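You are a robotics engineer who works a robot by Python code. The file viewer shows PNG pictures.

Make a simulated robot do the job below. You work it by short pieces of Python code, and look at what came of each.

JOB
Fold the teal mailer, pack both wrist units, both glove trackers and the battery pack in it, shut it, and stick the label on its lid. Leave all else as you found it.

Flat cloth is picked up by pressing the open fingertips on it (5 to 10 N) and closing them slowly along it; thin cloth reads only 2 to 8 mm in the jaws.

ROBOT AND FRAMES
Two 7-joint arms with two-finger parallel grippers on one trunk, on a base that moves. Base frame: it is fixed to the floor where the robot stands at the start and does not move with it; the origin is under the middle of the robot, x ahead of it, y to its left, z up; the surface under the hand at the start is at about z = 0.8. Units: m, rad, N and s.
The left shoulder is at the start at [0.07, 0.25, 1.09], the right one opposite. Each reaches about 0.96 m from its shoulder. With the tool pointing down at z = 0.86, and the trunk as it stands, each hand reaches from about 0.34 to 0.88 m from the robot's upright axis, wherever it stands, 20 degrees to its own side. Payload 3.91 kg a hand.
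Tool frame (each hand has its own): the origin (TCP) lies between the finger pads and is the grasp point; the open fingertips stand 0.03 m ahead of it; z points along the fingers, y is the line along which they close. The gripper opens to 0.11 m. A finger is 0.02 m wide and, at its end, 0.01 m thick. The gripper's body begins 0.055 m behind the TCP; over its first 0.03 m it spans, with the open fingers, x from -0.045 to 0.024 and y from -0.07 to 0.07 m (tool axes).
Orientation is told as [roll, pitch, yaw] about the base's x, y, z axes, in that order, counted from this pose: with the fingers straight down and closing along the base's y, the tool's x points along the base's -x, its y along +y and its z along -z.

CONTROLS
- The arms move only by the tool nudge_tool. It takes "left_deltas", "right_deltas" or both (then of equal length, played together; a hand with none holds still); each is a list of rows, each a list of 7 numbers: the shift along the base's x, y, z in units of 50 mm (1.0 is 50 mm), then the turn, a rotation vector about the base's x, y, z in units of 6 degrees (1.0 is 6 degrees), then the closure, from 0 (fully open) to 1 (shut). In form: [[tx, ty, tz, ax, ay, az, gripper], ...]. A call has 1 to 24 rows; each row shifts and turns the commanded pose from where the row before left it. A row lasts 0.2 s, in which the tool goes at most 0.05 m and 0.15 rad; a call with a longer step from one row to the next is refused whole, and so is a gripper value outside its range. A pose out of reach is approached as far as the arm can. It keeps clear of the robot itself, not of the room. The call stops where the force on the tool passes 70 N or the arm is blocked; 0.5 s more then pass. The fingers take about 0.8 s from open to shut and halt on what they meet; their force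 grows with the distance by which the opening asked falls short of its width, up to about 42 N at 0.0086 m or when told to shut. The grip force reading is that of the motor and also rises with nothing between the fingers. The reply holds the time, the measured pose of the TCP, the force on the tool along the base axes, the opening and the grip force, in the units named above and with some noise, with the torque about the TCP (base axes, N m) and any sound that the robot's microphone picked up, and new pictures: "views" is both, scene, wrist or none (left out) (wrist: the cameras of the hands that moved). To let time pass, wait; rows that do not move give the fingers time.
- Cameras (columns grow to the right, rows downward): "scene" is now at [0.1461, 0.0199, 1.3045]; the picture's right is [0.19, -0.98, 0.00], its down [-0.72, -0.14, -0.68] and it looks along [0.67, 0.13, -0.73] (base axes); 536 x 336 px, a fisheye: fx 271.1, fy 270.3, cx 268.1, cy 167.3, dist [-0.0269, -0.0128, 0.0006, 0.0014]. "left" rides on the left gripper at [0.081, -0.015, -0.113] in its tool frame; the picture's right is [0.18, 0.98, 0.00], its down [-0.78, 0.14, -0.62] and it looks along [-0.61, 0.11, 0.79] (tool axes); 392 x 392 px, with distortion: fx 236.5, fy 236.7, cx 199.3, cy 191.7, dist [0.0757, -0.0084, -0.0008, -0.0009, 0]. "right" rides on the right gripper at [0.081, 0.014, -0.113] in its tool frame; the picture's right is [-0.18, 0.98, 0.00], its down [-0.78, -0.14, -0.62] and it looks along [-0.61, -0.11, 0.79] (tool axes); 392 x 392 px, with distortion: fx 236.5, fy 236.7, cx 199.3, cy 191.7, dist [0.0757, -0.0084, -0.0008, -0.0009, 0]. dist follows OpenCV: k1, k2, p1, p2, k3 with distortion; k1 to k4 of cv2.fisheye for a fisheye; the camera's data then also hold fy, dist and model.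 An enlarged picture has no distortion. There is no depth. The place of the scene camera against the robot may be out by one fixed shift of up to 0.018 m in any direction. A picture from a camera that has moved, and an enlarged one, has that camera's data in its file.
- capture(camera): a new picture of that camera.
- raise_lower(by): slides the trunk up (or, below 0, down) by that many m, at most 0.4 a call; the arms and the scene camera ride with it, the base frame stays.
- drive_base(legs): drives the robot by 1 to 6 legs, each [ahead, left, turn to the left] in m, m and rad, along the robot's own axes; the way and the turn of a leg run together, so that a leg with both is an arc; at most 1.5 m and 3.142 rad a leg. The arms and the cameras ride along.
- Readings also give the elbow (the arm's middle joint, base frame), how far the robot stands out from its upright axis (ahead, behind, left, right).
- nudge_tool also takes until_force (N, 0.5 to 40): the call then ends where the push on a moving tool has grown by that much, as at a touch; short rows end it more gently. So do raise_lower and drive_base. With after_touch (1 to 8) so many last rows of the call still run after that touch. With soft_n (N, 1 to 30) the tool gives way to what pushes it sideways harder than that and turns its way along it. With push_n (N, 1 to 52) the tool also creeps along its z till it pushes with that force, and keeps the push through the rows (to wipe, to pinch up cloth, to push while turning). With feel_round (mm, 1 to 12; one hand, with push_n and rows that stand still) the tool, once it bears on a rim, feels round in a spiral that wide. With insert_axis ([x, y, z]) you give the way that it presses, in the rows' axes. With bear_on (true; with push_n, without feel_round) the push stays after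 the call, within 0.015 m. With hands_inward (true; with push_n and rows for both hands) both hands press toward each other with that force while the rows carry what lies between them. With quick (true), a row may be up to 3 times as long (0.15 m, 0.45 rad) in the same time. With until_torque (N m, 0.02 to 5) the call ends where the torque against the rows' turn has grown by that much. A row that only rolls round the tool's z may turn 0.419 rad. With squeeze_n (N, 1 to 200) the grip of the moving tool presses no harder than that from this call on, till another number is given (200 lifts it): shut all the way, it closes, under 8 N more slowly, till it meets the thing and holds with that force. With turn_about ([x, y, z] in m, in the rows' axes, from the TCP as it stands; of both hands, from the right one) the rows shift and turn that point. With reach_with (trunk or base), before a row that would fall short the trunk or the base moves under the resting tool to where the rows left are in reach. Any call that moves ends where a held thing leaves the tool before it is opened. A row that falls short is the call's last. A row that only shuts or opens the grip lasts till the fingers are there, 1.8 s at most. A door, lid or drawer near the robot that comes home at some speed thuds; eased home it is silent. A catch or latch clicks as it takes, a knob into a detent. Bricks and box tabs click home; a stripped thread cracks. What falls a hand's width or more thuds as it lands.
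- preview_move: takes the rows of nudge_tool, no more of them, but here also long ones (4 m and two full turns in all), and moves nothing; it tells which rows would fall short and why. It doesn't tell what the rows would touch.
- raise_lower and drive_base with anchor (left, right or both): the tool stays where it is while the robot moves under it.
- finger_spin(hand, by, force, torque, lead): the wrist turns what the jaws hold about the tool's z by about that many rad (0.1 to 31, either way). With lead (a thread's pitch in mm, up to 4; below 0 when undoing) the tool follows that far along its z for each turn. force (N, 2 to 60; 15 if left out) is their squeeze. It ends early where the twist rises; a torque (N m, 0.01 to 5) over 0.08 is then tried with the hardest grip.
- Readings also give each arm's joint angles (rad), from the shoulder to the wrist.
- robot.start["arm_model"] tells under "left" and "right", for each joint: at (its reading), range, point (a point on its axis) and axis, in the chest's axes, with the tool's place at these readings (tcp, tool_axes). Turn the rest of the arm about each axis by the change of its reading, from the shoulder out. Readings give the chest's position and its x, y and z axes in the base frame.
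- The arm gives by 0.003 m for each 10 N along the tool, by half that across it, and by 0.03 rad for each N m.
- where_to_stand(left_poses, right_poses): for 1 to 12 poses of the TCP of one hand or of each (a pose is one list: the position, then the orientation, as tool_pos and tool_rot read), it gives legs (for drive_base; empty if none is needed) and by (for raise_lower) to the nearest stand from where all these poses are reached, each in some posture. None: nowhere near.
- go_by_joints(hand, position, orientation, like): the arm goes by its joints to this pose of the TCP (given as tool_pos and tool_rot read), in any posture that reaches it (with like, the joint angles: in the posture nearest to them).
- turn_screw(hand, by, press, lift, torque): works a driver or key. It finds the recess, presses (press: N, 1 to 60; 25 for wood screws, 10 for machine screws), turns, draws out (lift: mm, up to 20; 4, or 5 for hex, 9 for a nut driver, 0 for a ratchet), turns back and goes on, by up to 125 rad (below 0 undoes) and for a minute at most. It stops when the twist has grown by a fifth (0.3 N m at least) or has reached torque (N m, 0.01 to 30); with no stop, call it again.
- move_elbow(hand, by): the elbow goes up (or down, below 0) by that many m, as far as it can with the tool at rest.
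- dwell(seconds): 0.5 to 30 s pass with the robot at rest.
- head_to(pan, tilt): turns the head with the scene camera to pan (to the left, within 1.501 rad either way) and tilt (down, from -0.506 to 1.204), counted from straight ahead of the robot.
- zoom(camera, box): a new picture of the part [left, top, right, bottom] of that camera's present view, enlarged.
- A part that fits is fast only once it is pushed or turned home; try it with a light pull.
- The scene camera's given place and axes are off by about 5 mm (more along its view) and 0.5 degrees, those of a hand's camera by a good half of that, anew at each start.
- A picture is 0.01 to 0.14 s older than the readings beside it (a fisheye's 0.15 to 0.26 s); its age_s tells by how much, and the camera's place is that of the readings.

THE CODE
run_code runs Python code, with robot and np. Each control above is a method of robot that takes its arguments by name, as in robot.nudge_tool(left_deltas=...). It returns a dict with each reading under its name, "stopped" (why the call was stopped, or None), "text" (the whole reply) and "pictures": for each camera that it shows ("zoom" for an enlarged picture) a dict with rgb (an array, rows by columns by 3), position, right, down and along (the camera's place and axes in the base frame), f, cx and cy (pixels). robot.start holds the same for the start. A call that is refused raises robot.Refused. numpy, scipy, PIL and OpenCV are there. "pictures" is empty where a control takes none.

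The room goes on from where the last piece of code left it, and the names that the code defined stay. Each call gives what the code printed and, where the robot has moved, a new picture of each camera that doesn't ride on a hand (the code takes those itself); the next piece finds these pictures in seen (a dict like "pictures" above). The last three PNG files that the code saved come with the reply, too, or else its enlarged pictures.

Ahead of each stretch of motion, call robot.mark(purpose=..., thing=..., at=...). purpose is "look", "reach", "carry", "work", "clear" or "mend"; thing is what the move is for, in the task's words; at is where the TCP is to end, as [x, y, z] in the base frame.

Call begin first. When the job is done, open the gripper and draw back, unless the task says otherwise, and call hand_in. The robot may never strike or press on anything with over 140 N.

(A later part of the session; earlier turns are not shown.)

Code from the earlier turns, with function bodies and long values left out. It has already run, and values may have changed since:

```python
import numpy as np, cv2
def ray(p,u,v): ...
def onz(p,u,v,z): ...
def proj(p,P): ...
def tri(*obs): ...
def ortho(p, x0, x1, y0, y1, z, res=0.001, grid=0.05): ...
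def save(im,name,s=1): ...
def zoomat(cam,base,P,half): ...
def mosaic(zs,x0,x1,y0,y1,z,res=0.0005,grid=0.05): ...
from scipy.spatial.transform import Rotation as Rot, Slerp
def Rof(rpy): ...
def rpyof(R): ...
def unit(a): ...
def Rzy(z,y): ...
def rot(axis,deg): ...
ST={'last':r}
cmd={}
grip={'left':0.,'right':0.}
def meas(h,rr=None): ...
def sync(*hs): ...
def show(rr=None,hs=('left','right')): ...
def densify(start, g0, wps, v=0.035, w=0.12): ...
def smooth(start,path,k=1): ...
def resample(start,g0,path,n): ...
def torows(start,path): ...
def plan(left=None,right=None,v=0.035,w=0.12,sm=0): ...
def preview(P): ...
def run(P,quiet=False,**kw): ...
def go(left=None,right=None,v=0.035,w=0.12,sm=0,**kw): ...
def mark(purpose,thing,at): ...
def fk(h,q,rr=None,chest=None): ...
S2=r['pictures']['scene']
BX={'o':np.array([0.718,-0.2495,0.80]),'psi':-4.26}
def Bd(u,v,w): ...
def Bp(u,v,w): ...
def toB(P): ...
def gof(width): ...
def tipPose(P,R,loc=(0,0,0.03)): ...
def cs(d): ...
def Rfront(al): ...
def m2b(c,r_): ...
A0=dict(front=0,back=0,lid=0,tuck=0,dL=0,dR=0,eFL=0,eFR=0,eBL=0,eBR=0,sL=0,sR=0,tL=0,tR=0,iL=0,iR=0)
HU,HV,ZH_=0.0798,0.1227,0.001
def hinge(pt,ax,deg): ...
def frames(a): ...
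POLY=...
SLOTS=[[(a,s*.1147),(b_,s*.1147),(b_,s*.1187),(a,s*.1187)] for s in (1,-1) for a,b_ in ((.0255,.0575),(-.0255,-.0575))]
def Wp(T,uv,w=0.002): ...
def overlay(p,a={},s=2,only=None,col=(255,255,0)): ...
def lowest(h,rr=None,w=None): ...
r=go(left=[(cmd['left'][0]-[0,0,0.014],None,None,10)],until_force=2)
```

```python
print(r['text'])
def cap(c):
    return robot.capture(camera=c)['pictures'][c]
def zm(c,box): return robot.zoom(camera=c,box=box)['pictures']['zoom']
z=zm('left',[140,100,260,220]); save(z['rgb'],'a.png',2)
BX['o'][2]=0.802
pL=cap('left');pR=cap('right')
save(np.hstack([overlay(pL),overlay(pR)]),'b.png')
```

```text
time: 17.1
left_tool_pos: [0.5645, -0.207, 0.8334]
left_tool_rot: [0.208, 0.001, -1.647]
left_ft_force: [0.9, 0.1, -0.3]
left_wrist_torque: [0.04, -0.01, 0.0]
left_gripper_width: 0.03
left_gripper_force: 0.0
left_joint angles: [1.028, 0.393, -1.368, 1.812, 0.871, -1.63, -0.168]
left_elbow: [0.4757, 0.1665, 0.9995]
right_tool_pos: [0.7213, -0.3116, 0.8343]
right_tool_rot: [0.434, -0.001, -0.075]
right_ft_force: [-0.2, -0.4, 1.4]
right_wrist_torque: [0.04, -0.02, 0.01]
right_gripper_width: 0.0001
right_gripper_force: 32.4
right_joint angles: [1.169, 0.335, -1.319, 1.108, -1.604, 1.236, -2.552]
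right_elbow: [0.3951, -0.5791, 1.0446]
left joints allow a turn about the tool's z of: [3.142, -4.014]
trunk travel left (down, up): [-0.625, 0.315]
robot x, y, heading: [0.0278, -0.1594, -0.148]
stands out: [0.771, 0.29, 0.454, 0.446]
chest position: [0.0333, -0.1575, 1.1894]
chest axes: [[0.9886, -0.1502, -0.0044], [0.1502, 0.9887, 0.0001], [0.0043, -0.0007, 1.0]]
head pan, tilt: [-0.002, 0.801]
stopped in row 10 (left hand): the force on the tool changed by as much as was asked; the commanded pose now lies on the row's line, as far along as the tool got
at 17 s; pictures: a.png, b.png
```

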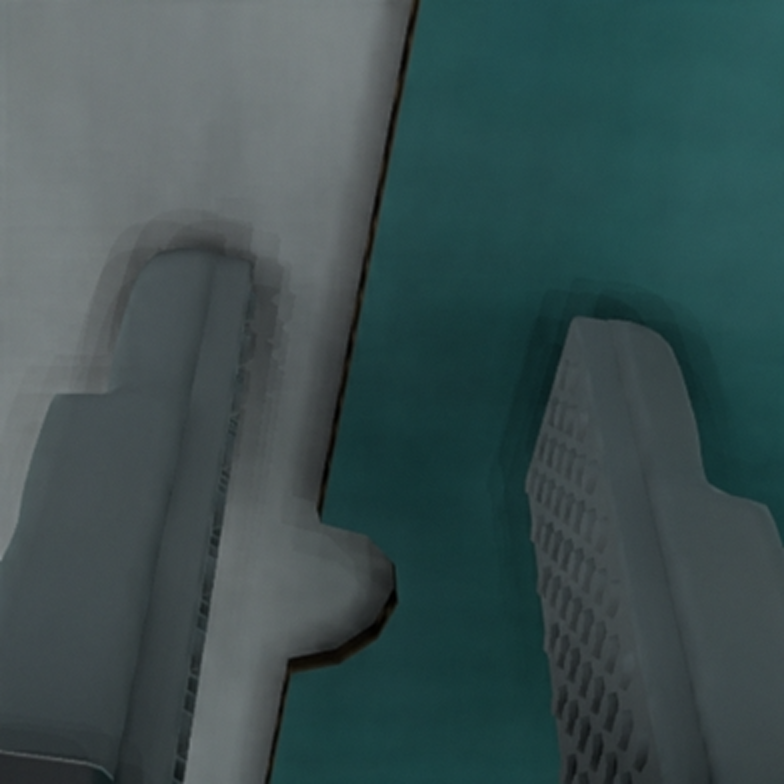

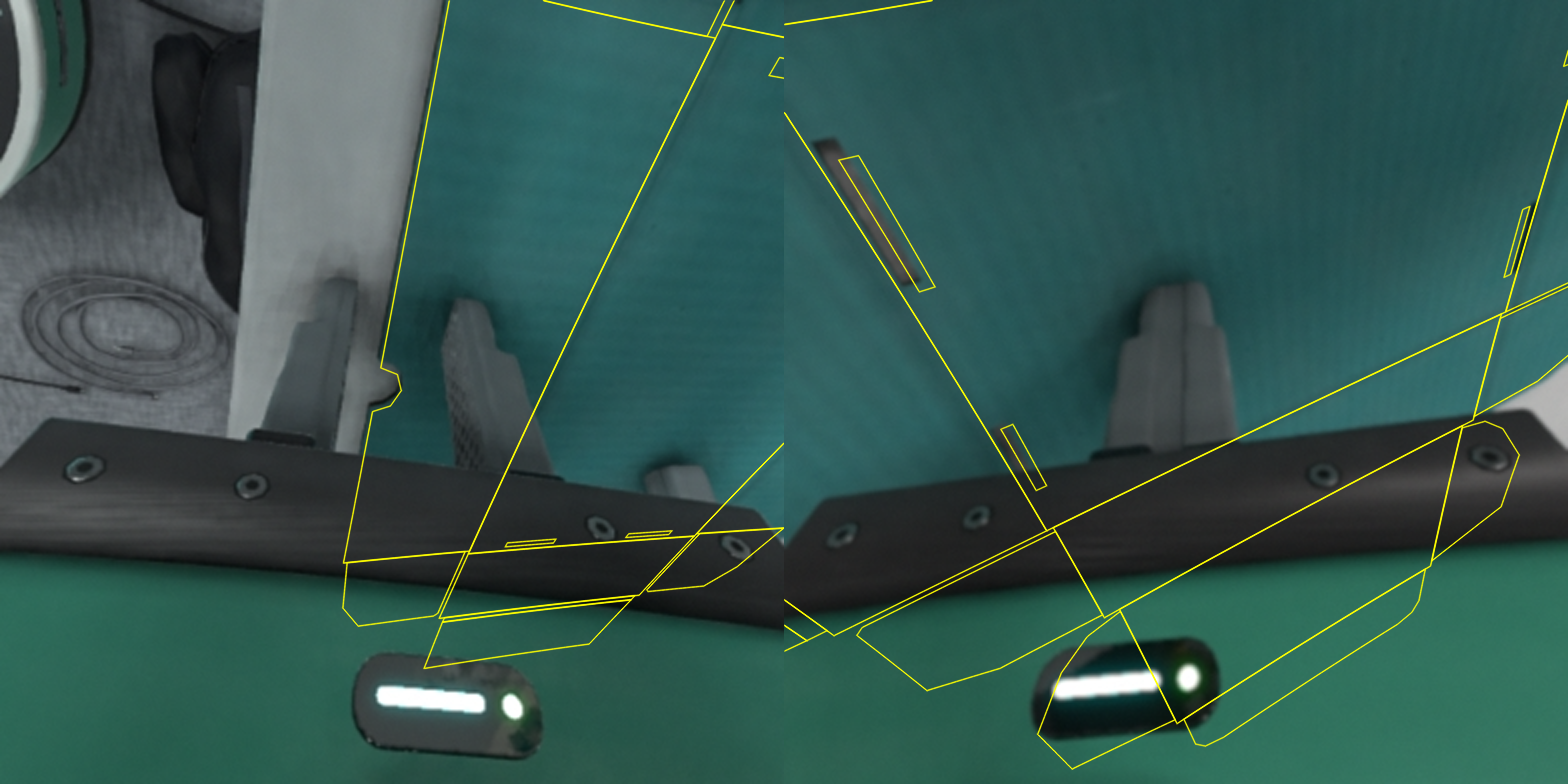

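```python
sync()
def padtip(h,side,rr=None):
    p,R=meas(h,rr); w=(rr or ST['last'])[h+'_gripper_width']; return p+R@np.array([0,side*w/2,0.03])
print(toB(padtip('left',-1)))
mark('work','teal mailer: fold the front wall up',cmd['left'][0]+Bd(0.012,0,0))
r=go(right=[(cmd['right'][0]-[0,0,0.003],None,None,1),(None,None,None,2)])
r=go(left=[(cmd['left'][0]+Bd(0.018,0,0.0002),None,None,12)],until_force=3)
print(toB(padtip('left',-1))); show()
z=zm('left',[140,100,260,220]); save(z['rgb'],'a.png',2)
```

```text
[-0.16471443  0.03102838 -0.00105091]
right p [ 0.7212 -0.3117  0.8338] err mm [-0.1 -0.1  2.5] deg [ 0.2 -0.1  0. ] F [-0.4, 0.7, 5.0] T [0.03, 0.02, -0.01] w 0.0001 gf 32.6 q [ 1.17  0.33 -1.32  1.1  -1.6   1.23 -2.56]
t 17.7 stopped None ["right joints allow a turn about the tool's z of: [5.585, -0.349]"]
left p [ 0.565  -0.207   0.8335] err mm [0. 0. 0.] deg [0. 0. 0.] F [0.2, 0.7, -0.4] T [0.02, -0.02, 0.0] w 0.03 gf 0.0 q [ 1.03  0.39 -1.37  1.81  0.87 -1.63 -0.17]
t 18.8 stopped stopped in row 3 (left hand): the force on the tool changed by as much as was asked; the commanded pose now lies on the row's line, as far along as the tool got ["left joints allow a turn about the tool's z of: [3.142, -4.014]", "stopped in row 3 (left hand): the force on the tool changed by as much as was asked; the commanded pose now lies on the row's line, as far along as the tool got"]
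[-0.16421582  0.03106552 -0.00095091]
left p [ 0.565  -0.207   0.8335] err mm [0. 0. 0.] deg [0. 0. 0.] F [0.2, 0.7, -0.4] T [0.02, -0.02, 0.0] w 0.03 gf 0.0 q [ 1.03  0.39 -1.37  1.81  0.87 -1.63 -0.17]
right p [ 0.7214 -0.3117  0.8343] err mm [ 0.1 -0.1  3. ] deg [ 0.1 -0.1  0. ] F [1.3, 0.5, 1.2] T [0.01, 0.01, 0.02] w 0.0001 gf 32.4 q [ 1.17  0.34 -1.32  1.11 -1.6   1.24 -2.55]
t 18.8 stopped stopped in row 3 (left hand): the force on the tool changed by as much as was asked; the commanded pose now lies on the row's line, as far along as the tool got ["left joints allow a turn about the tool's z of: [3.142, -4.014]", "stopped in row 3 (left hand): the force on the tool changed by as much as was asked; the commanded pose now lies on the row's line, as far along as the tool got"]
at 19 s; pictures: scene, a.png
```

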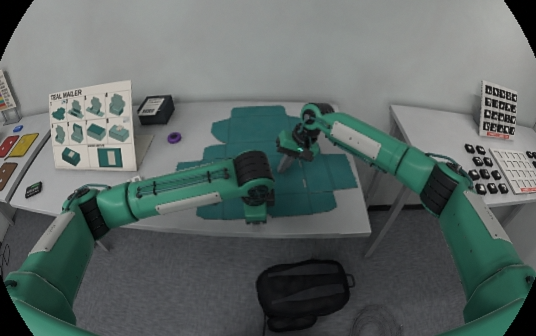

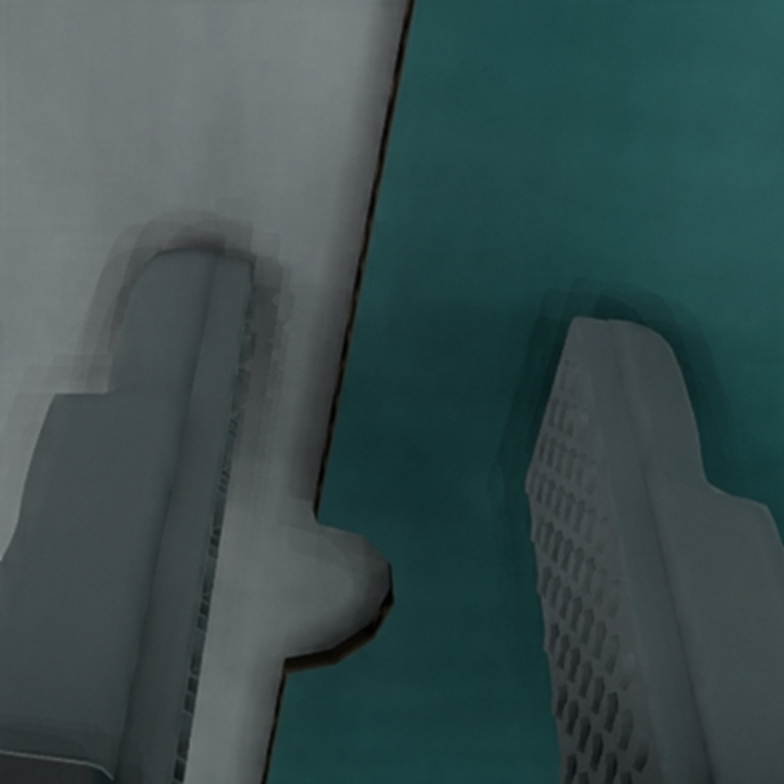

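```python
sync()
r=go(right=[(None,None,None,4)],push_n=12,bear_on=True,insert_axis=[0,0,-1])
r=go(left=[(cmd['left'][0]+Bd(0.001,0,0.0008),None,None,1),(cmd['left'][0]+Bd(0.017,0,0.0008),None,None,10)],until_force=3)
print(toB(padtip('left',-1))); show()
z=zm('left',[140,100,260,220]); save(z['rgb'],'a.png',2)
```

```text
right p [ 0.7223 -0.3114  0.8322] err mm [0. 0. 0.] deg [0. 0. 0.] F [-1.2, -0.9, 12.0] T [0.0, 0.06, -0.02] w 0.0001 gf 32.3 q [ 1.17  0.33 -1.32  1.1  -1.6   1.23 -2.56]
t 19.7 stopped None ["right joints allow a turn about the tool's z of: [5.585, -0.349]"]
left p [ 0.5807 -0.2063  0.8357] err mm [0. 0. 0.] deg [0. 0. 0.] F [0.6, -1.2, 1.5] T [-0.03, 0.0, -0.02] w 0.0297 gf 0.1 q [ 1.04  0.39 -1.36  1.77  0.88 -1.62 -0.2 ]
t 22.4 stopped stopped in row 11 (left hand): the force on the tool changed by as much as was asked; the commanded pose now lies on the row's line, as far along as the tool got ["left joints allow a turn about the tool's z of: [2.967, -4.014]", "stopped in row 11 (left hand): the force on the tool changed by as much as was asked; the commanded pose now lies on the row's line, as far along as the tool got"]
[-0.14843208  0.03291286  0.00127175]
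left p [ 0.5807 -0.2063  0.8357] err mm [0. 0. 0.] deg [0. 0. 0.] F [0.6, -1.2, 1.5] T [-0.03, 0.0, -0.02] w 0.0297 gf 0.1 q [ 1.04  0.39 -1.36  1.77  0.88 -1.62 -0.2 ]
right p [ 0.7223 -0.3114  0.8322] err mm [0. 0. 0.] deg [0. 0. 0.] F [-2.3, -1.1, 10.4] T [0.04, 0.03, 0.03] w 0.0001 gf 32.0 q [ 1.17  0.33 -1.32  1.1  -1.6   1.23 -2.56]
t 22.4 stopped stopped in row 11 (left hand): the force on the tool changed by as much as was asked; the commanded pose now lies on the row's line, as far along as the tool got ["left joints allow a turn about the tool's z of: [2.967, -4.014]", "stopped in row 11 (left hand): the force on the tool changed by as much as was asked; the commanded pose now lies on the row's line, as far along as the tool got"]
at 22 s; pictures: scene, a.png
```

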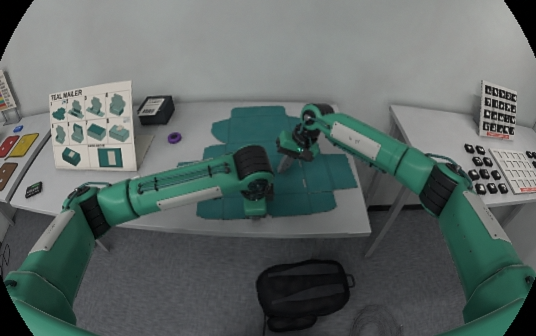

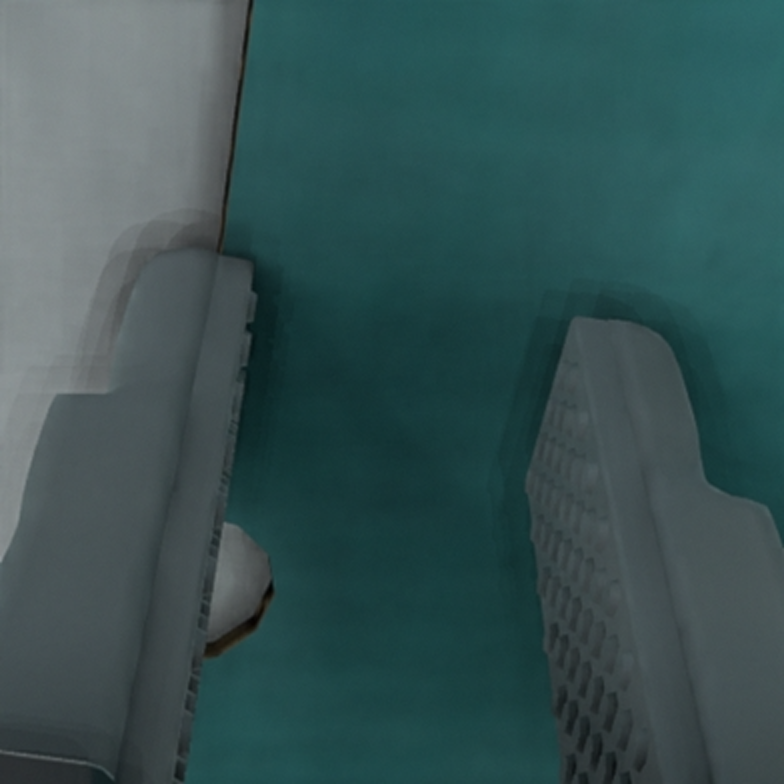

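```python
BX['o'][2]=0.800
sync('left')
mark('mend','teal mailer: front wall',Bp(-0.10,0.033,0.033))
Ra=Rfront(2.5); WL=0.11
def padpose(P,R,w,side=-1): return tipPose(P,R,(0,side*w/2,0.03))
r=go(left=[(padpose(Bp(-0.152,0.033,0.009),Rfront(11),0.035),Rfront(11),gof(0.035),1),(padpose(Bp(-0.158,0.033,0.006),Ra,WL),Ra,0.0,5),(None,None,None,1)])
print(toB(padtip('left',-1)))
r=go(left=[(cmd['left'][0]-[0,0,0.009],None,None,10)],until_force=2)
print(toB(padtip('left',-1)),toB(padtip('left',1)))
z=zm('left',[20,100,140,220]); save(z['rgb'],'a.png',2)
```

```text
left p [ 0.6147 -0.2077  0.838 ] err mm [-1.7  1.1 -0.4] deg [-0.1  0.  -0.2] F [-0.6, -0.2, -0.4] T [0.01, 0.0, -0.03] w 0.1101 gf 0.1 q [ 1.07  0.34 -1.3   1.58  1.06 -1.64 -0.35]
t 24.1 stopped None ["left joints allow a turn about the tool's z of: [2.793, -3.665]"]
[-0.159829    0.03413201  0.00566133]
left p [ 0.6156 -0.208   0.8327] err mm [0. 0. 0.] deg [0. 0. 0.] F [-0.3, -0.5, -0.2] T [-0.04, -0.01, 0.01] w 0.1101 gf 0.1 q [ 1.06  0.34 -1.3   1.57  1.05 -1.63 -0.36]
t 26.5 stopped stopped in row 10 (left hand): the force on the tool changed by as much as was asked; the commanded pose now lies on the row's line, as far along as the tool got ["left joints allow a turn about the tool's z of: [2.793, -3.84]", "stopped in row 10 (left hand): the force on the tool changed by as much as was asked; the commanded pose now lies on the row's line, as far along as the tool got"]
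[-0.1589092   0.03389969  0.00036133] [-0.04891141  0.03359064  0.00509417]
at 26 s; pictures: scene, a.png
```

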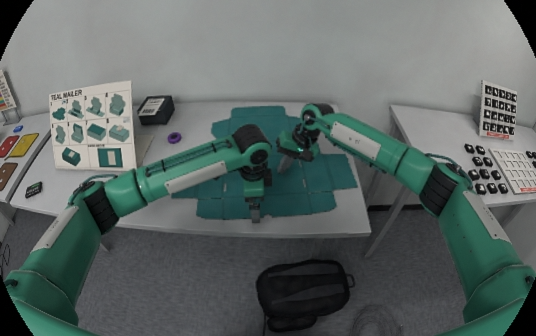

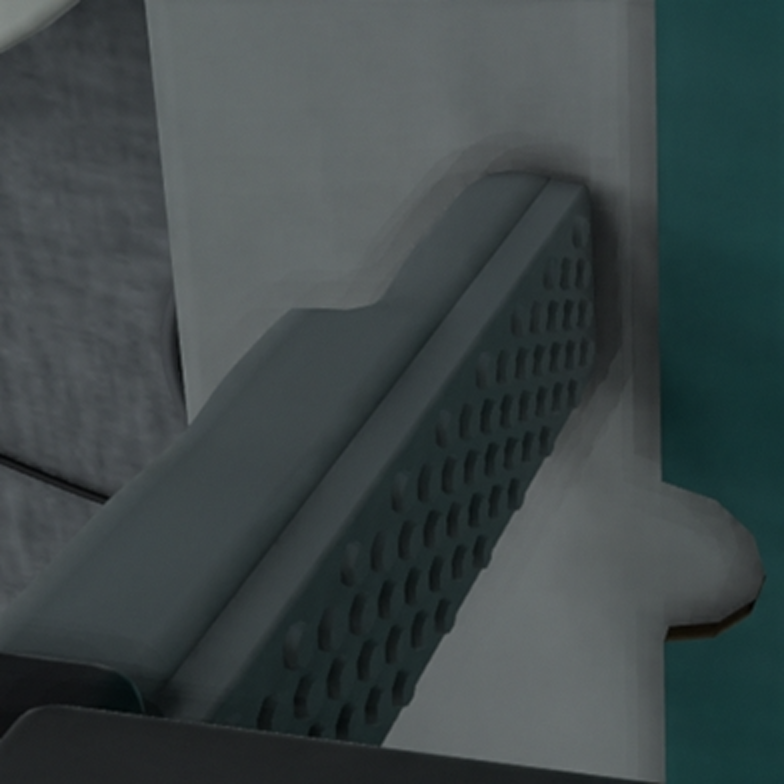

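```python
mark('work','teal mailer: fold the front wall up',cmd['left'][0]+Bd(0.009,0,0))
r=go(left=[(cmd['left'][0]+Bd(0.012,0,0.0001),None,None,10)],until_force=5)
print(toB(padtip('left',-1)),toB(padtip('left',1))); show()
z=zm('left',[20,100,140,220]); save(z['rgb'],'a.png',2)
```

```text
left p [ 0.6211 -0.2102  0.834 ] err mm [0. 0. 0.] deg [0. 0. 0.] F [0.3, 0.0, -0.1] T [0.0, -0.01, -0.03] w 0.1101 gf 0.0 q [ 1.07  0.33 -1.3   1.54  1.06 -1.63 -0.38]
t 28.7 stopped stopped in row 9 (left hand): the force on the tool changed by as much as was asked; the commanded pose now lies on the row's line, as far along as the tool got ["left joints allow a turn about the tool's z of: [2.618, -3.84]", "stopped in row 9 (left hand): the force on the tool changed by as much as was asked; the commanded pose now lies on the row's line, as far along as the tool got"]
[-0.15351643  0.03241722  0.00209202] [-0.04348725  0.03155318  0.00594473]
left p [ 0.6211 -0.2102  0.834 ] err mm [0. 0. 0.] deg [0. 0. 0.] F [0.3, 0.0, -0.1] T [0.0, -0.01, -0.03] w 0.1101 gf 0.0 q [ 1.07  0.33 -1.3   1.54  1.06 -1.63 -0.38]
right p [ 0.7227 -0.3115  0.8322] err mm [ 0.4 -0.1  0. ] deg [0. 0. 0.] F [-2.0, -0.5, 11.9] T [0.05, 0.04, -0.01] w 0.0001 gf 32.6 q [ 1.17  0.33 -1.32  1.1  -1.6   1.23 -2.56]
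t 28.7 stopped stopped in row 9 (left hand): the force on the tool changed by as much as was asked; the commanded pose now lies on the row's line, as far along as the tool got ["left joints allow a turn about the tool's z of: [2.618, -3.84]", "stopped in row 9 (left hand): the force on the tool changed by as much as was asked; the commanded pose now lies on the row's line, as far along as the tool got"]
at 29 s; pictures: scene, a.png
```

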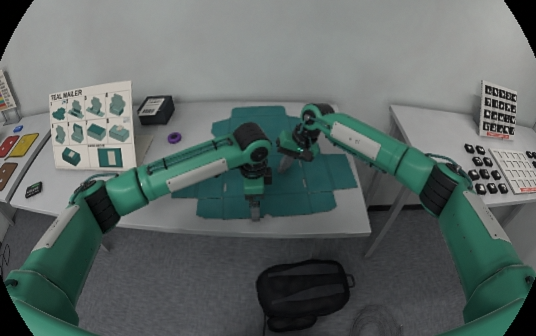

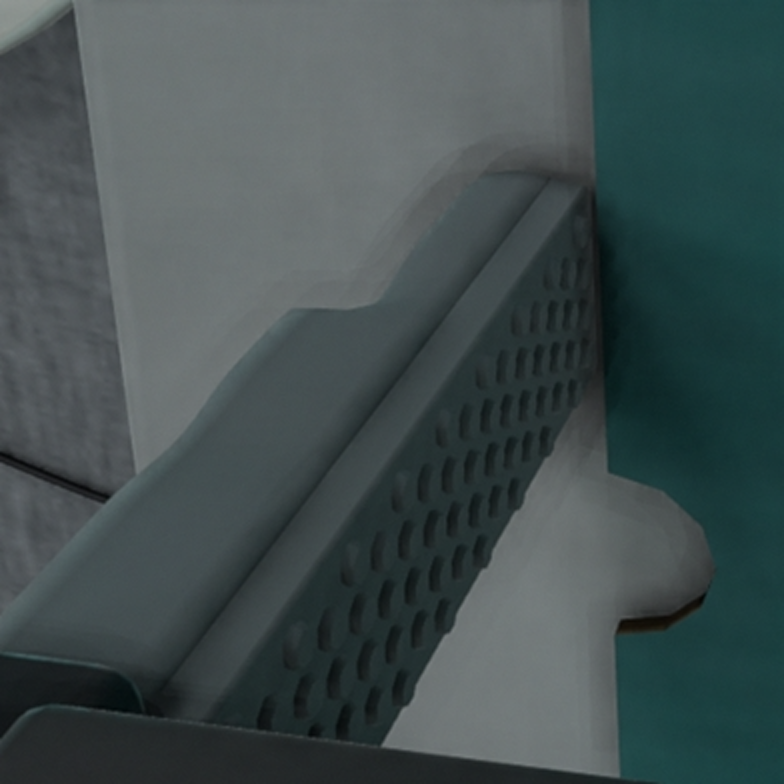

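```python
p0=cmd['left'][0]
r=go(left=[(p0+Bd(0,0,-0.002),None,None,1),(None,None,None,1),(p0+Bd(0.0035,0,-0.002),None,None,2),(None,None,None,3)])
print(toB(padtip('left',-1)),toB(padtip('left',1))); show()
z=zm('left',[20,100,140,220]); save(z['rgb'],'a.png',2)
```

```text
left p [ 0.6215 -0.2097  0.8329] err mm [-3.1  0.8  0.9] deg [-0.1  0.4  0.2] F [-5.6, 0.4, 2.7] T [0.01, 0.36, 0.04] w 0.1101 gf 0.2 q [ 1.06  0.33 -1.3   1.53  1.06 -1.62 -0.38]
t 30.2 stopped None ["left joints allow a turn about the tool's z of: [2.618, -3.84]"]
[-0.15334664  0.03268983  0.00131653] [-0.04329418  0.03216536  0.00450897]
left p [ 0.6215 -0.2097  0.8329] err mm [-3.1  0.8  0.9] deg [-0.1  0.4  0.2] F [-5.6, 0.4, 2.7] T [0.01, 0.36, 0.04] w 0.1101 gf 0.2 q [ 1.06  0.33 -1.3   1.53  1.06 -1.62 -0.38]
right p [ 0.7226 -0.3115  0.8322] err mm [ 0.3 -0.1  0. ] deg [-0.  -0.1 -0.2] F [1.9, -1.0, 12.1] T [0.03, -0.05, 0.0] w 0.0001 gf 32.3 q [ 1.17  0.33 -1.32  1.1  -1.6   1.23 -2.56]
t 30.2 stopped None ["left joints allow a turn about the tool's z of: [2.618, -3.84]"]
at 30 s; pictures: scene, a.png
```

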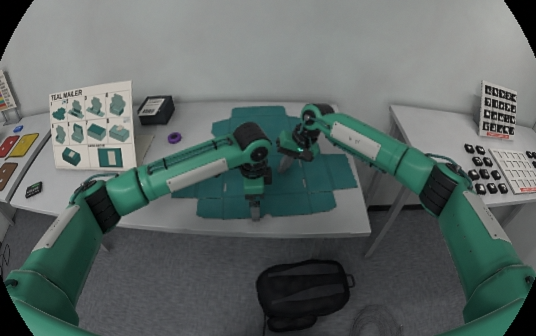

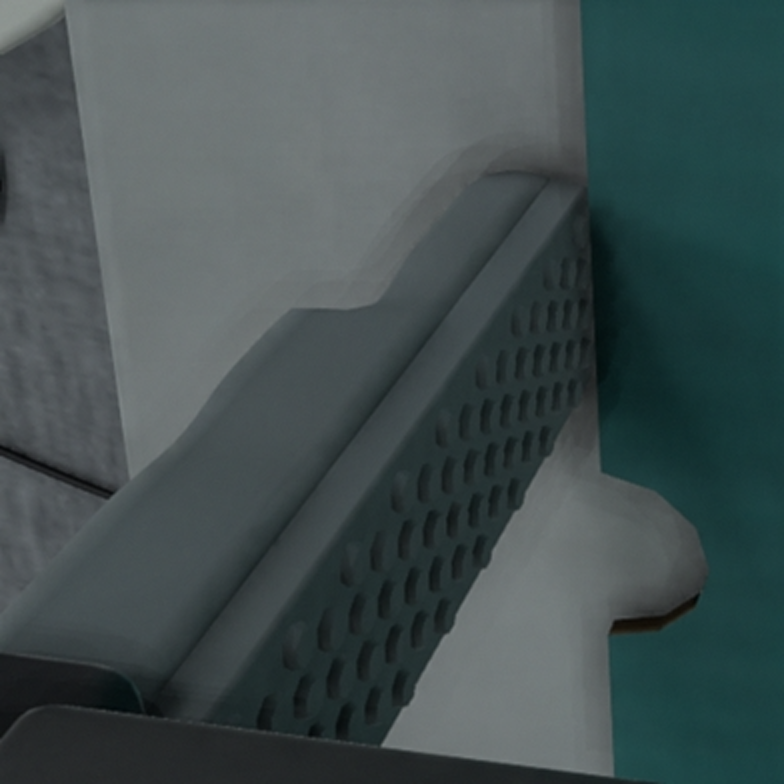

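```python
tipc=toB(cmd['left'][0]+cmd['left'][1]@np.array([0,-0.055,0.03])); print(tipc)
Lr=-HU-tipc[0]; v0=tipc[1]; Rc=cmd['left'][1]
wps=[]
for th in np.arange(2,31,4):
    c,s=cs(th); R=rot(Bd(0,-1,0),th*0.1)@Rc
    wps.append((padpose(Bp(-HU-Lr*c,v0,0.0003+Lr*s),R,0.11),R,0.0))
wps+= [(None,None,None,2)]
r=go(left=wps,views='both'); show()
print(toB(padtip('left',-1)))
save(np.hstack([overlay(r['pictures']['left'],dict(front=30),only=['front','base']),cv2.resize(zoomat('scene',r['pictures']['scene'],Bp(-0.1,0,0.02),70)['rgb'],(784,784))]),'a.png')
```

```text
[-1.49966460e-01  3.24168282e-02  9.37661211e-05]
left p [ 0.6337 -0.2093  0.8693] err mm [ 1.5  1.7 -0.8] deg [ 0.1 -0.2  0.4] F [-0.4, -0.3, -0.8] T [0.02, 0.02, 0.0] w 0.1101 gf 0.0 q [ 1.11  0.34 -1.28  1.57  1.04 -1.66 -0.36]
t 32.7 stopped None ["left joints allow a turn about the tool's z of: [2.618, -3.665]"]
left p [ 0.6337 -0.2093  0.8693] err mm [ 1.5  1.7 -0.8] deg [ 0.1 -0.2  0.4] F [-0.4, -0.3, -0.8] T [0.02, 0.02, 0.0] w 0.1101 gf 0.0 q [ 1.11  0.34 -1.28  1.57  1.04 -1.66 -0.36]
right p [ 0.7224 -0.3125  0.833 ] err mm [ 0.1 -1.1  0.8] deg [ 0.  -0.3 -0.2] F [2.7, -0.5, 12.9] T [0.04, -0.11, 0.0] w 0.0001 gf 32.4 q [ 1.17  0.33 -1.32  1.1  -1.61  1.23 -2.56]
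t 32.7 stopped None ["left joints allow a turn about the tool's z of: [2.618, -3.665]"]
[-0.13914914  0.03397597  0.03442165]
at 33 s; pictures: scene, a.png
```

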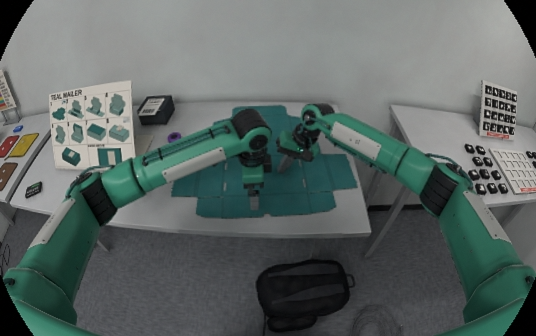

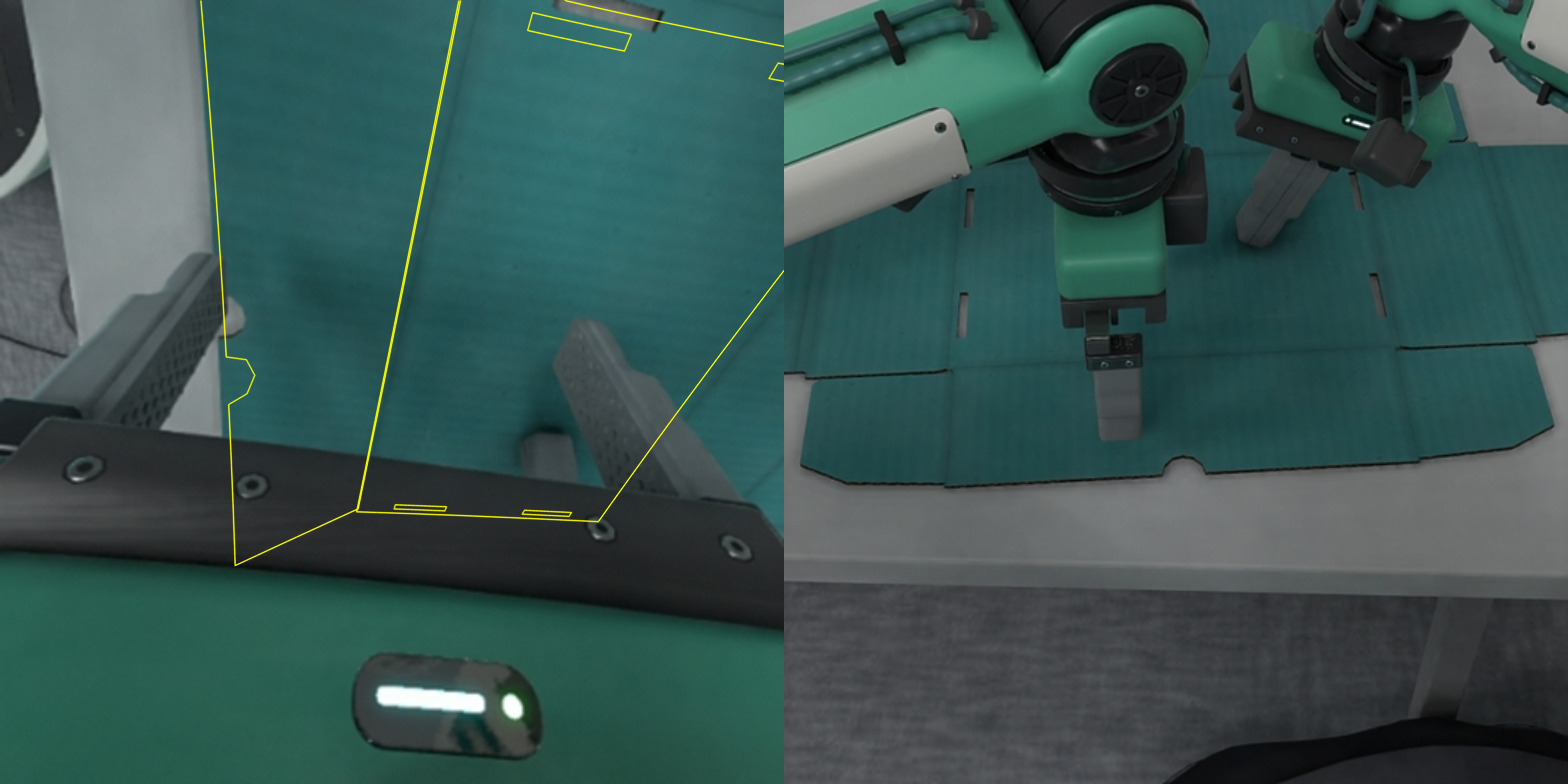

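```python
sync()
TO=np.array([0.471,-0.503,0.8]); TPSI=-10.2
def Tp(u,v,w=0): return TO+rot([0,0,1],TPSI)@np.array([u,v,w])
def toT(P): return rot([0,0,1],TPSI).T@(np.array(P)-TO)
tip=cmd['right'][0]+cmd['right'][1]@np.array([0,0,0.03]); tb=toB(tip); print(tb)
o2=Tp(0.112,0.152); psi2=-13
tip2=o2+rot([0,0,1],psi2)@tb
R2=rot([0,0,1],psi2-BX['psi'])@cmd['right'][1]
p2=tipPose(tip2,R2); print(p2-cmd['right'][0])
mark('carry','teal mailer: slide it to the table corner',p2)
r=go(right=[(p2,R2,None,16),(None,None,None,1)],push_n=8,insert_axis=[0,0,-1],bear_on=True,views='both')
S=r['pictures']['scene']
ZS=[zoomat('scene',S,[x,y,0.8],50) for x in (0.5,0.7,0.9) for y in (-0.15,-0.37,-0.6)]
save(mosaic(ZS,0.37,1.07,-0.72,-0.02,0.802,res=0.0007),'m1.png')
```

```text
[ 0.00941287 -0.04974924  0.00584633]
[-0.11947721 -0.12367279  0.        ]
right p [ 0.6017 -0.4341  0.8328] err mm [0. 0. 0.] deg [0. 0. 0.] F [0.6, 2.4, 7.0] T [0.12, -0.01, -0.06] w 0.0001 gf 32.3 q [ 1.05  0.79 -1.3   1.62 -1.64  1.15 -2.34]
t 36.4 stopped None ["right joints allow a turn about the tool's z of: [5.411, -0.524]"]
at 36 s; pictures: scene, m1.png
```

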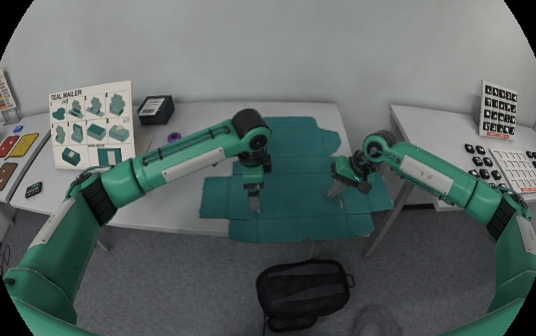

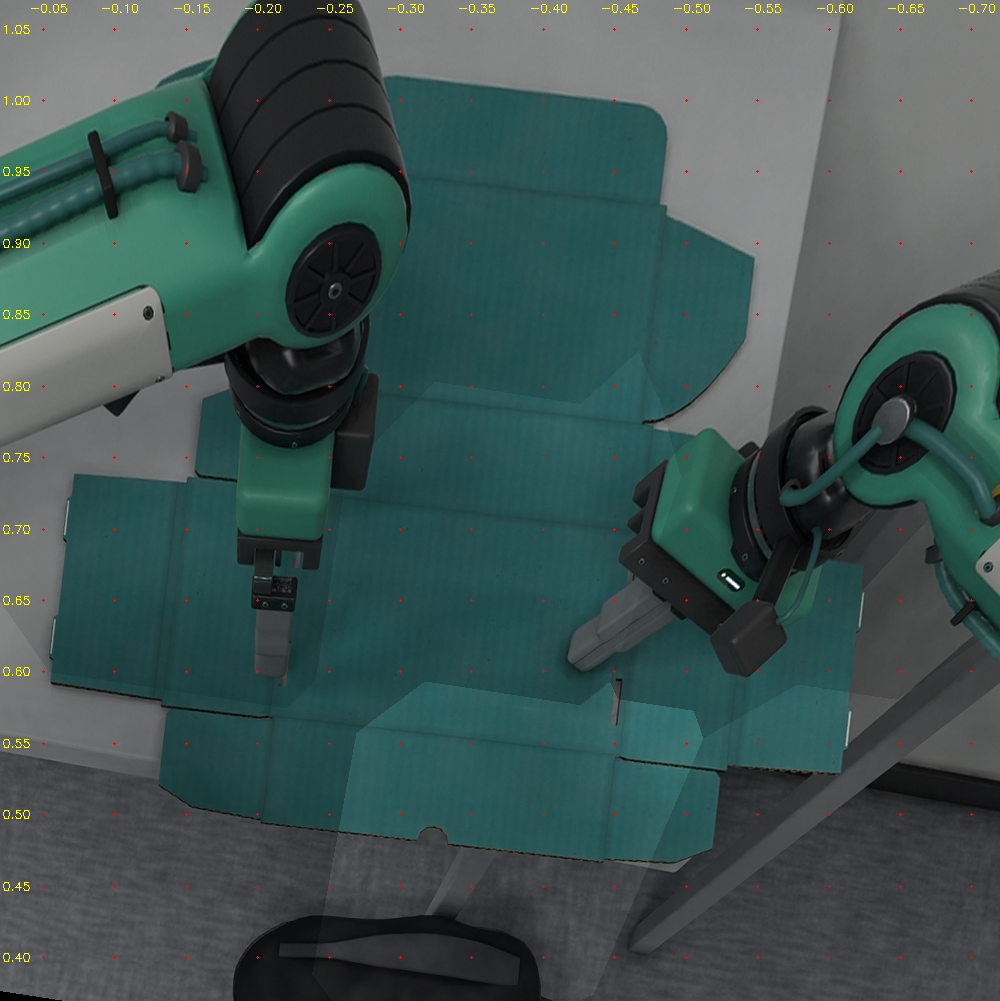

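```python
BX['o']=np.array([0.630,-0.339,0.80]); BX['psi']=-6.6
sync()
print('other table',onz(S2,391,105,0.8),onz(S2,437,208,0.8),onz(S2,391,105,0.75),onz(S2,437,208,0.75))
print('overhang at v',[(v,round(-toT(Bp(-0.153,v,0))[0],4)) for v in (0.1,0.08,0.05,0,-0.1)])
def about(pose,pt,ax,deg):
    Rr=rot(ax,deg); return pt+Rr@(pose[0]-pt),Rr@pose[1]
c,s=cs(20)
Rp=Rzy(Bd(c,-s,0),[0,0,1])
tipP=Bp(-0.153+0.020,0.08,0.0015)
pg=tipPose(tipP,Rp); ppre=pg-0.04*Rp[:,2]
mid=Rot.from_rotvec(0.55*Rot.from_matrix(Rp@cmd['left'][1].T).as_rotvec()).as_matrix()@cmd['left'][1]
wl=[(Bp(-0.16,0.11,0.075),mid,gof(0.05)),(ppre+[0,0,0.004],Rp,gof(0.03)),(ppre,None,None)]
P=plan(left=wl); preview(P)
w2=wl+[(pg,Rp,None)]+[about((pg,Rp),Bp(-HU,0,0.001),Bd(0,1,0),t)+(1.0,) for t in range(20,141,20)]
preview(plan(left=w2));
```

```text
other table [ 1.05901665 -0.88017285  0.8       ] [ 0.49681188 -0.76389368  0.8       ] [ 1.13199704 -0.93825459  0.75      ] [ 0.52332138 -0.81236398  0.75      ]
overhang at v [(0.1, np.float64(0.0315)), (0.08, np.float64(0.0303)), (0.05, np.float64(0.0284)), (0, np.float64(0.0253)), (-0.1, np.float64(0.019))]
preview 14 rows: every row is in reach
preview 37 rows: every row is in reach
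at 36 s; pictures: scene
```

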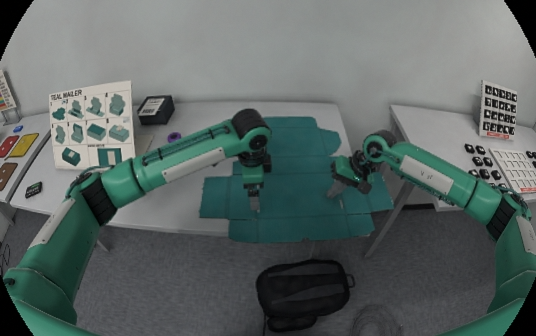

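```python
from scipy.spatial import cKDTree
def boxpts(x,y,z,d):
    g=[np.linspace(a,b_,max(2,int(np.ceil((b_-a)/d))+1)) for a,b_ in (x,y,z)]
    X=np.stack(np.meshgrid(*g,indexing='ij'),-1).reshape(-1,3)
    m=np.zeros(len(X),bool)
    for i,(a,b_) in enumerate((x,y,z)): m|=np.isclose(X[:,i],a)|np.isclose(X[:,i],b_)
    return X[m]
_sph=np.array([unit(v) for v in np.random.RandomState(0).randn(300,3)])
_body=np.vstack([boxpts((-.045,.024),(-.07,.07),(-.085,-.055),.007),boxpts((-.03,.026),(-.065,.065),(-.125,-.085),.008),boxpts((-.065,-.02),(-.03,.03),(-.135,-.075),.008)])
_wr=np.vstack([_sph*0.058+[0,0,-0.19],_sph*0.045+[0,0,-0.145]])
def handpts(h,w):
    f=np.vstack([boxpts((-.01,.01),(0,.01),(.008,.03),.004),boxpts((-.011,.011),(0,.016),(-.055,.008),.005)])+[0,w/2,0]
    yc=-0.015 if h=='left' else 0.014
    return {'f+':f,'f-':f*[1,-1,1],'body':_body,'cam':np.vstack([boxpts((.066,.108),(yc-.022,yc+.022),(-.145,-.10),.008),boxpts((.03,.08),(yc-.012,yc+.012),(-.15,-.13),.008)]),'wrist':_wr}
def polydist(Q,poly):
    poly=np.array(poly); a=poly; b_=np.roll(poly,-1,0); e=b_-a
    d=Q[:,None,:2]-a[None]; t=np.clip((d*e).sum(-1)/(e*e).sum(-1),0,1)
    dd=np.linalg.norm(d-t[...,None]*e,axis=-1).min(1)
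    y=Q[:,1][:,None]; x=Q[:,0][:,None]
    cr=((a[:,1]>y)!=(b_[:,1]>y))&(x<a[:,0]+(y-a[:,1])*e[:,0]/np.where(e[:,1]==0,1e-12,e[:,1]))
    dd[cr.sum(1)%2==1]=0
    return np.hypot(dd,Q[:,2]-0.001)-0.001
def boxdist(Q,lo,hi):
    d=np.maximum(np.array(lo)-Q,Q-np.array(hi)); return np.linalg.norm(np.maximum(d,0),axis=1)+np.minimum(d.max(1),0)
OBST={'table':((0,0,-0.03),(0.62,1.36,0)),'table2':((0.05,-1.2,-0.05),(0.7,-0.255,0.0)),'wall':((0.63,-2,-1),(1,3,2))}
def clear1(h,pose,g,a,panels=True):
    out={}; F=frames(a); RB=rot([0,0,1],BX['psi']); RT=rot([0,0,1],TPSI)
    for part,X in handpts(h,0.11*(1-g)).items():
        W=pose[0]+X@pose[1].T; Bq=(W-BX['o'])@RB; Tq=(W-TO)@RT
        if panels:
            for k in POLY:
                Q=(Bq-F[k][:3,3])@F[k][:3,:3]
                if np.abs(Q[:,2]).min()<0.03: out[(part,k)]=polydist(Q,POLY[k]).min()
        for k,(lo,hi) in OBST.items(): out[(part,k)]=boxdist(Tq,lo,hi).min()
    return out
def allpts(h,pose,g): return np.vstack([pose[0]+X@pose[1].T for X in handpts(h,0.11*(1-g)).values()])
def check(P,a={},thr=0.008,panels=True):
    n=max(len(x) for x in P.values()); worst={}
    for i in range(n):
        ai=a(i) if callable(a) else a
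        cur={h:(P[h][i] if h in P else cmd[h]+(grip[h],)) for h in cmd}
        for h in P:
            for k,d in clear1(h,cur[h][:2],cur[h][2],ai,panels).items():
                if d<thr: worst.setdefault((h,)+k,[]).append((i,round(float(d)*1000)))
        d=cKDTree(allpts('left',cur['left'][:2],cur['left'][2])).query(allpts('right',cur['right'][:2],cur['right'][2]))[0].min()
        if d<0.03: worst.setdefault('hands',[]).append((i,round(float(d)*1000)))
    print('check',n,'rows')
    for k,v in worst.items(): print('  ',k,v if len(v)<7 else (v[0],'..',min(v,key=lambda t:t[1]),'..',v[-1]))
wl=[(Bp(-0.195,0.11,0.07),mid,gof(0.05)),(ppre+[0,0,0.002],Rp,gof(0.03)),(ppre+0.012*Rp[:,2],None,None)]
P=plan(left=wl,sm=1); check(P,thr=0.015)
```

```text
check 14 rows
   ('left', 'f-', 'front') [(12, 14), (13, 14)]
   ('left', 'f+', 'front') [(13, 15)]
at 36 s; pictures: none, as the robot has not moved
```

```python
mark('reach','teal mailer: front wall',pg)
r=run(P,views='both')
save(np.hstack([overlay(r['pictures']['left']),overlay(zoomat('scene',r['pictures']['scene'],Bp(-0.1,0.03,0.0),80),s=784/536)]),'a.png')
```

```text
left p [ 0.455  -0.2188  0.7995] err mm [-0.2 -0.5 -2. ] deg [-0.2 -0.  -0.2] F [0.3, 0.3, 0.0] T [-0.01, 0.01, -0.01] w 0.0301 gf 0.1 q [ 0.84  0.42 -2.04  1.94 -0.98 -1.56  0.32]
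t 39.8 stopped None ["left joints allow a turn about the tool's z of: [3.665, -2.967]"]
at 40 s; pictures: scene, a.png
```

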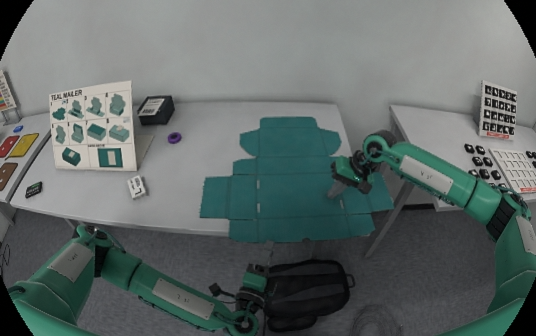

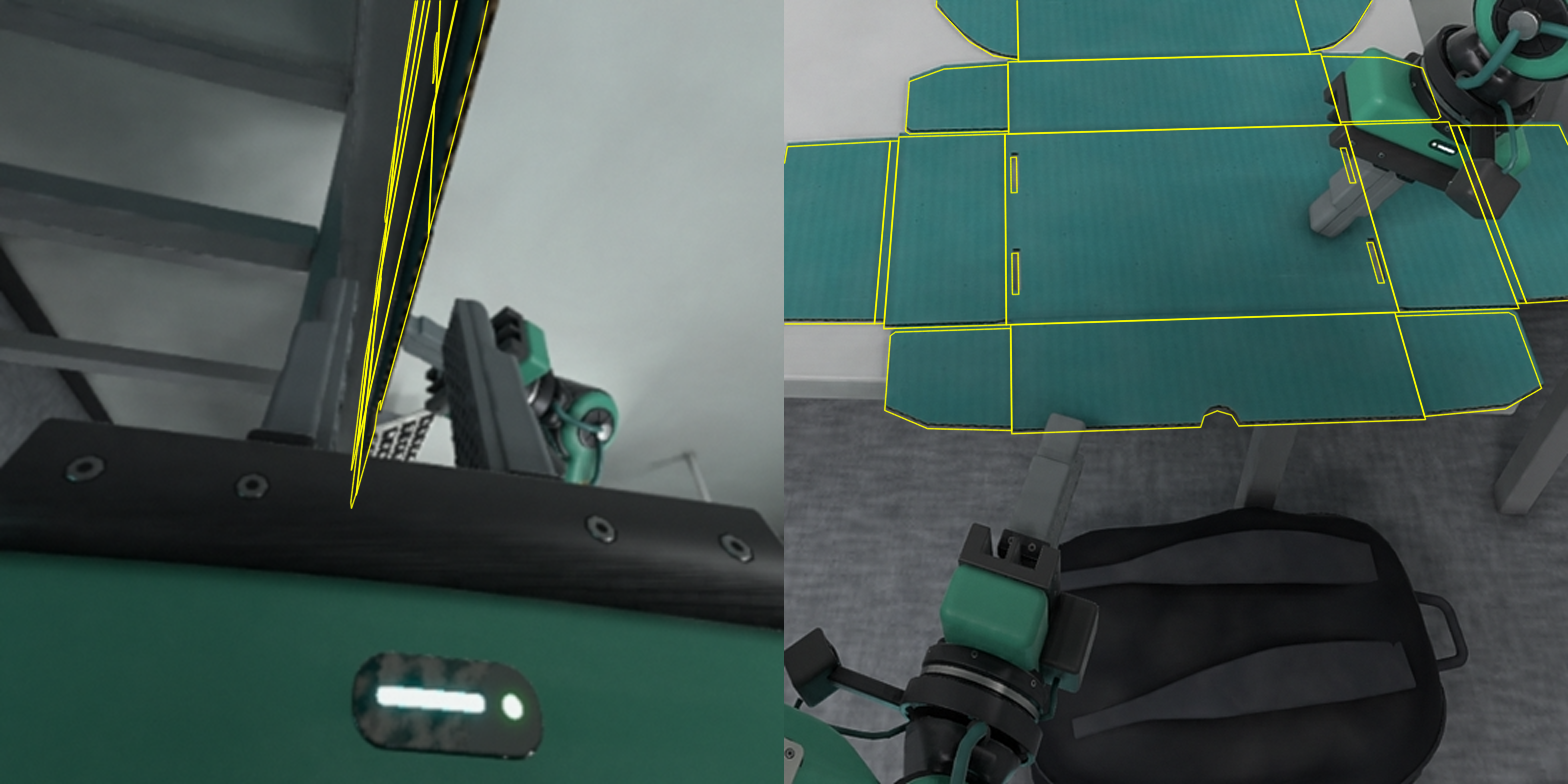

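```python
TO[0]-=0.003
sync()
mark('reach','teal mailer: front wall',pg)
r=go(left=[(pg+[0,0,0.001],Rp,gof(0.02),3),(None,None,1.0,1),(None,None,None,3)])
G=(pg+[0,0,0.001],Rp)
hp=Bp(-HU,0,0.0015); ax=Bd(0,1,0)
mark('work','teal mailer: fold the front wall up',about(G,hp,ax,90)[0])
pr=cmd['right'][0]
r=go(right=[(pr+[0,0,0.02],None,None,1),(pr+Bd(0.06,-0.07,0.075),None,None,3)],quiet=True)
def arc(G,hp,ax,a0,a1,step=6.5,g=1.0,lift=0.0):
    n=int(np.ceil(abs(a1-a0)/step)); out=[]
    for t in np.linspace(a0,a1,n+1)[1:]:
        p,R=about(G,hp,ax,t); out.append((p+[0,0,lift],R,g))
    return out
def moment(h,hp,ax,rr=None):
    rr=rr or ST['last']; p,_=meas(h,rr)
    return float((np.array(rr[h+'_wrist_torque'])+np.cross(p-hp,rr[h+'_ft_force']))@ax)
r=go(left=arc(G,hp,ax,0,45)+[(None,None,None,3)],views='scene'); print('M',moment('left',hp,ax))
save(overlay(zoomat('scene',r['pictures']['scene'],Bp(0.0,0.0,0.0),110),dict(front=45)),'a.png')
```

```text
left p [ 0.4782 -0.2308  0.802 ] err mm [-2.1  0.  -0.5] deg [0.  0.  0.3] F [0.6, 0.7, -0.3] T [0.03, 0.06, 0.0] w 0.0027 gf 41.6 q [ 0.86  0.4  -2.01  1.91 -0.93 -1.52  0.33]
t 41.9 stopped None ["left joints allow a turn about the tool's z of: [3.665, -2.967]"]
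left p [ 0.505  -0.2336  0.8606] err mm [0.4 0.  0.8] deg [-0.  -0.7 -0. ] F [-0.6, 0.5, 1.2] T [-0.15, -0.35, -0.02] w 0.0026 gf 42.2 q [ 1.06  0.5  -1.69  2.17  0.15 -1.33  0.15]
t 46.2 stopped None ["left joints allow a turn about the tool's z of: [4.189, -3.84]"]
M -0.3357592659649258
at 46 s; pictures: scene, a.png
```

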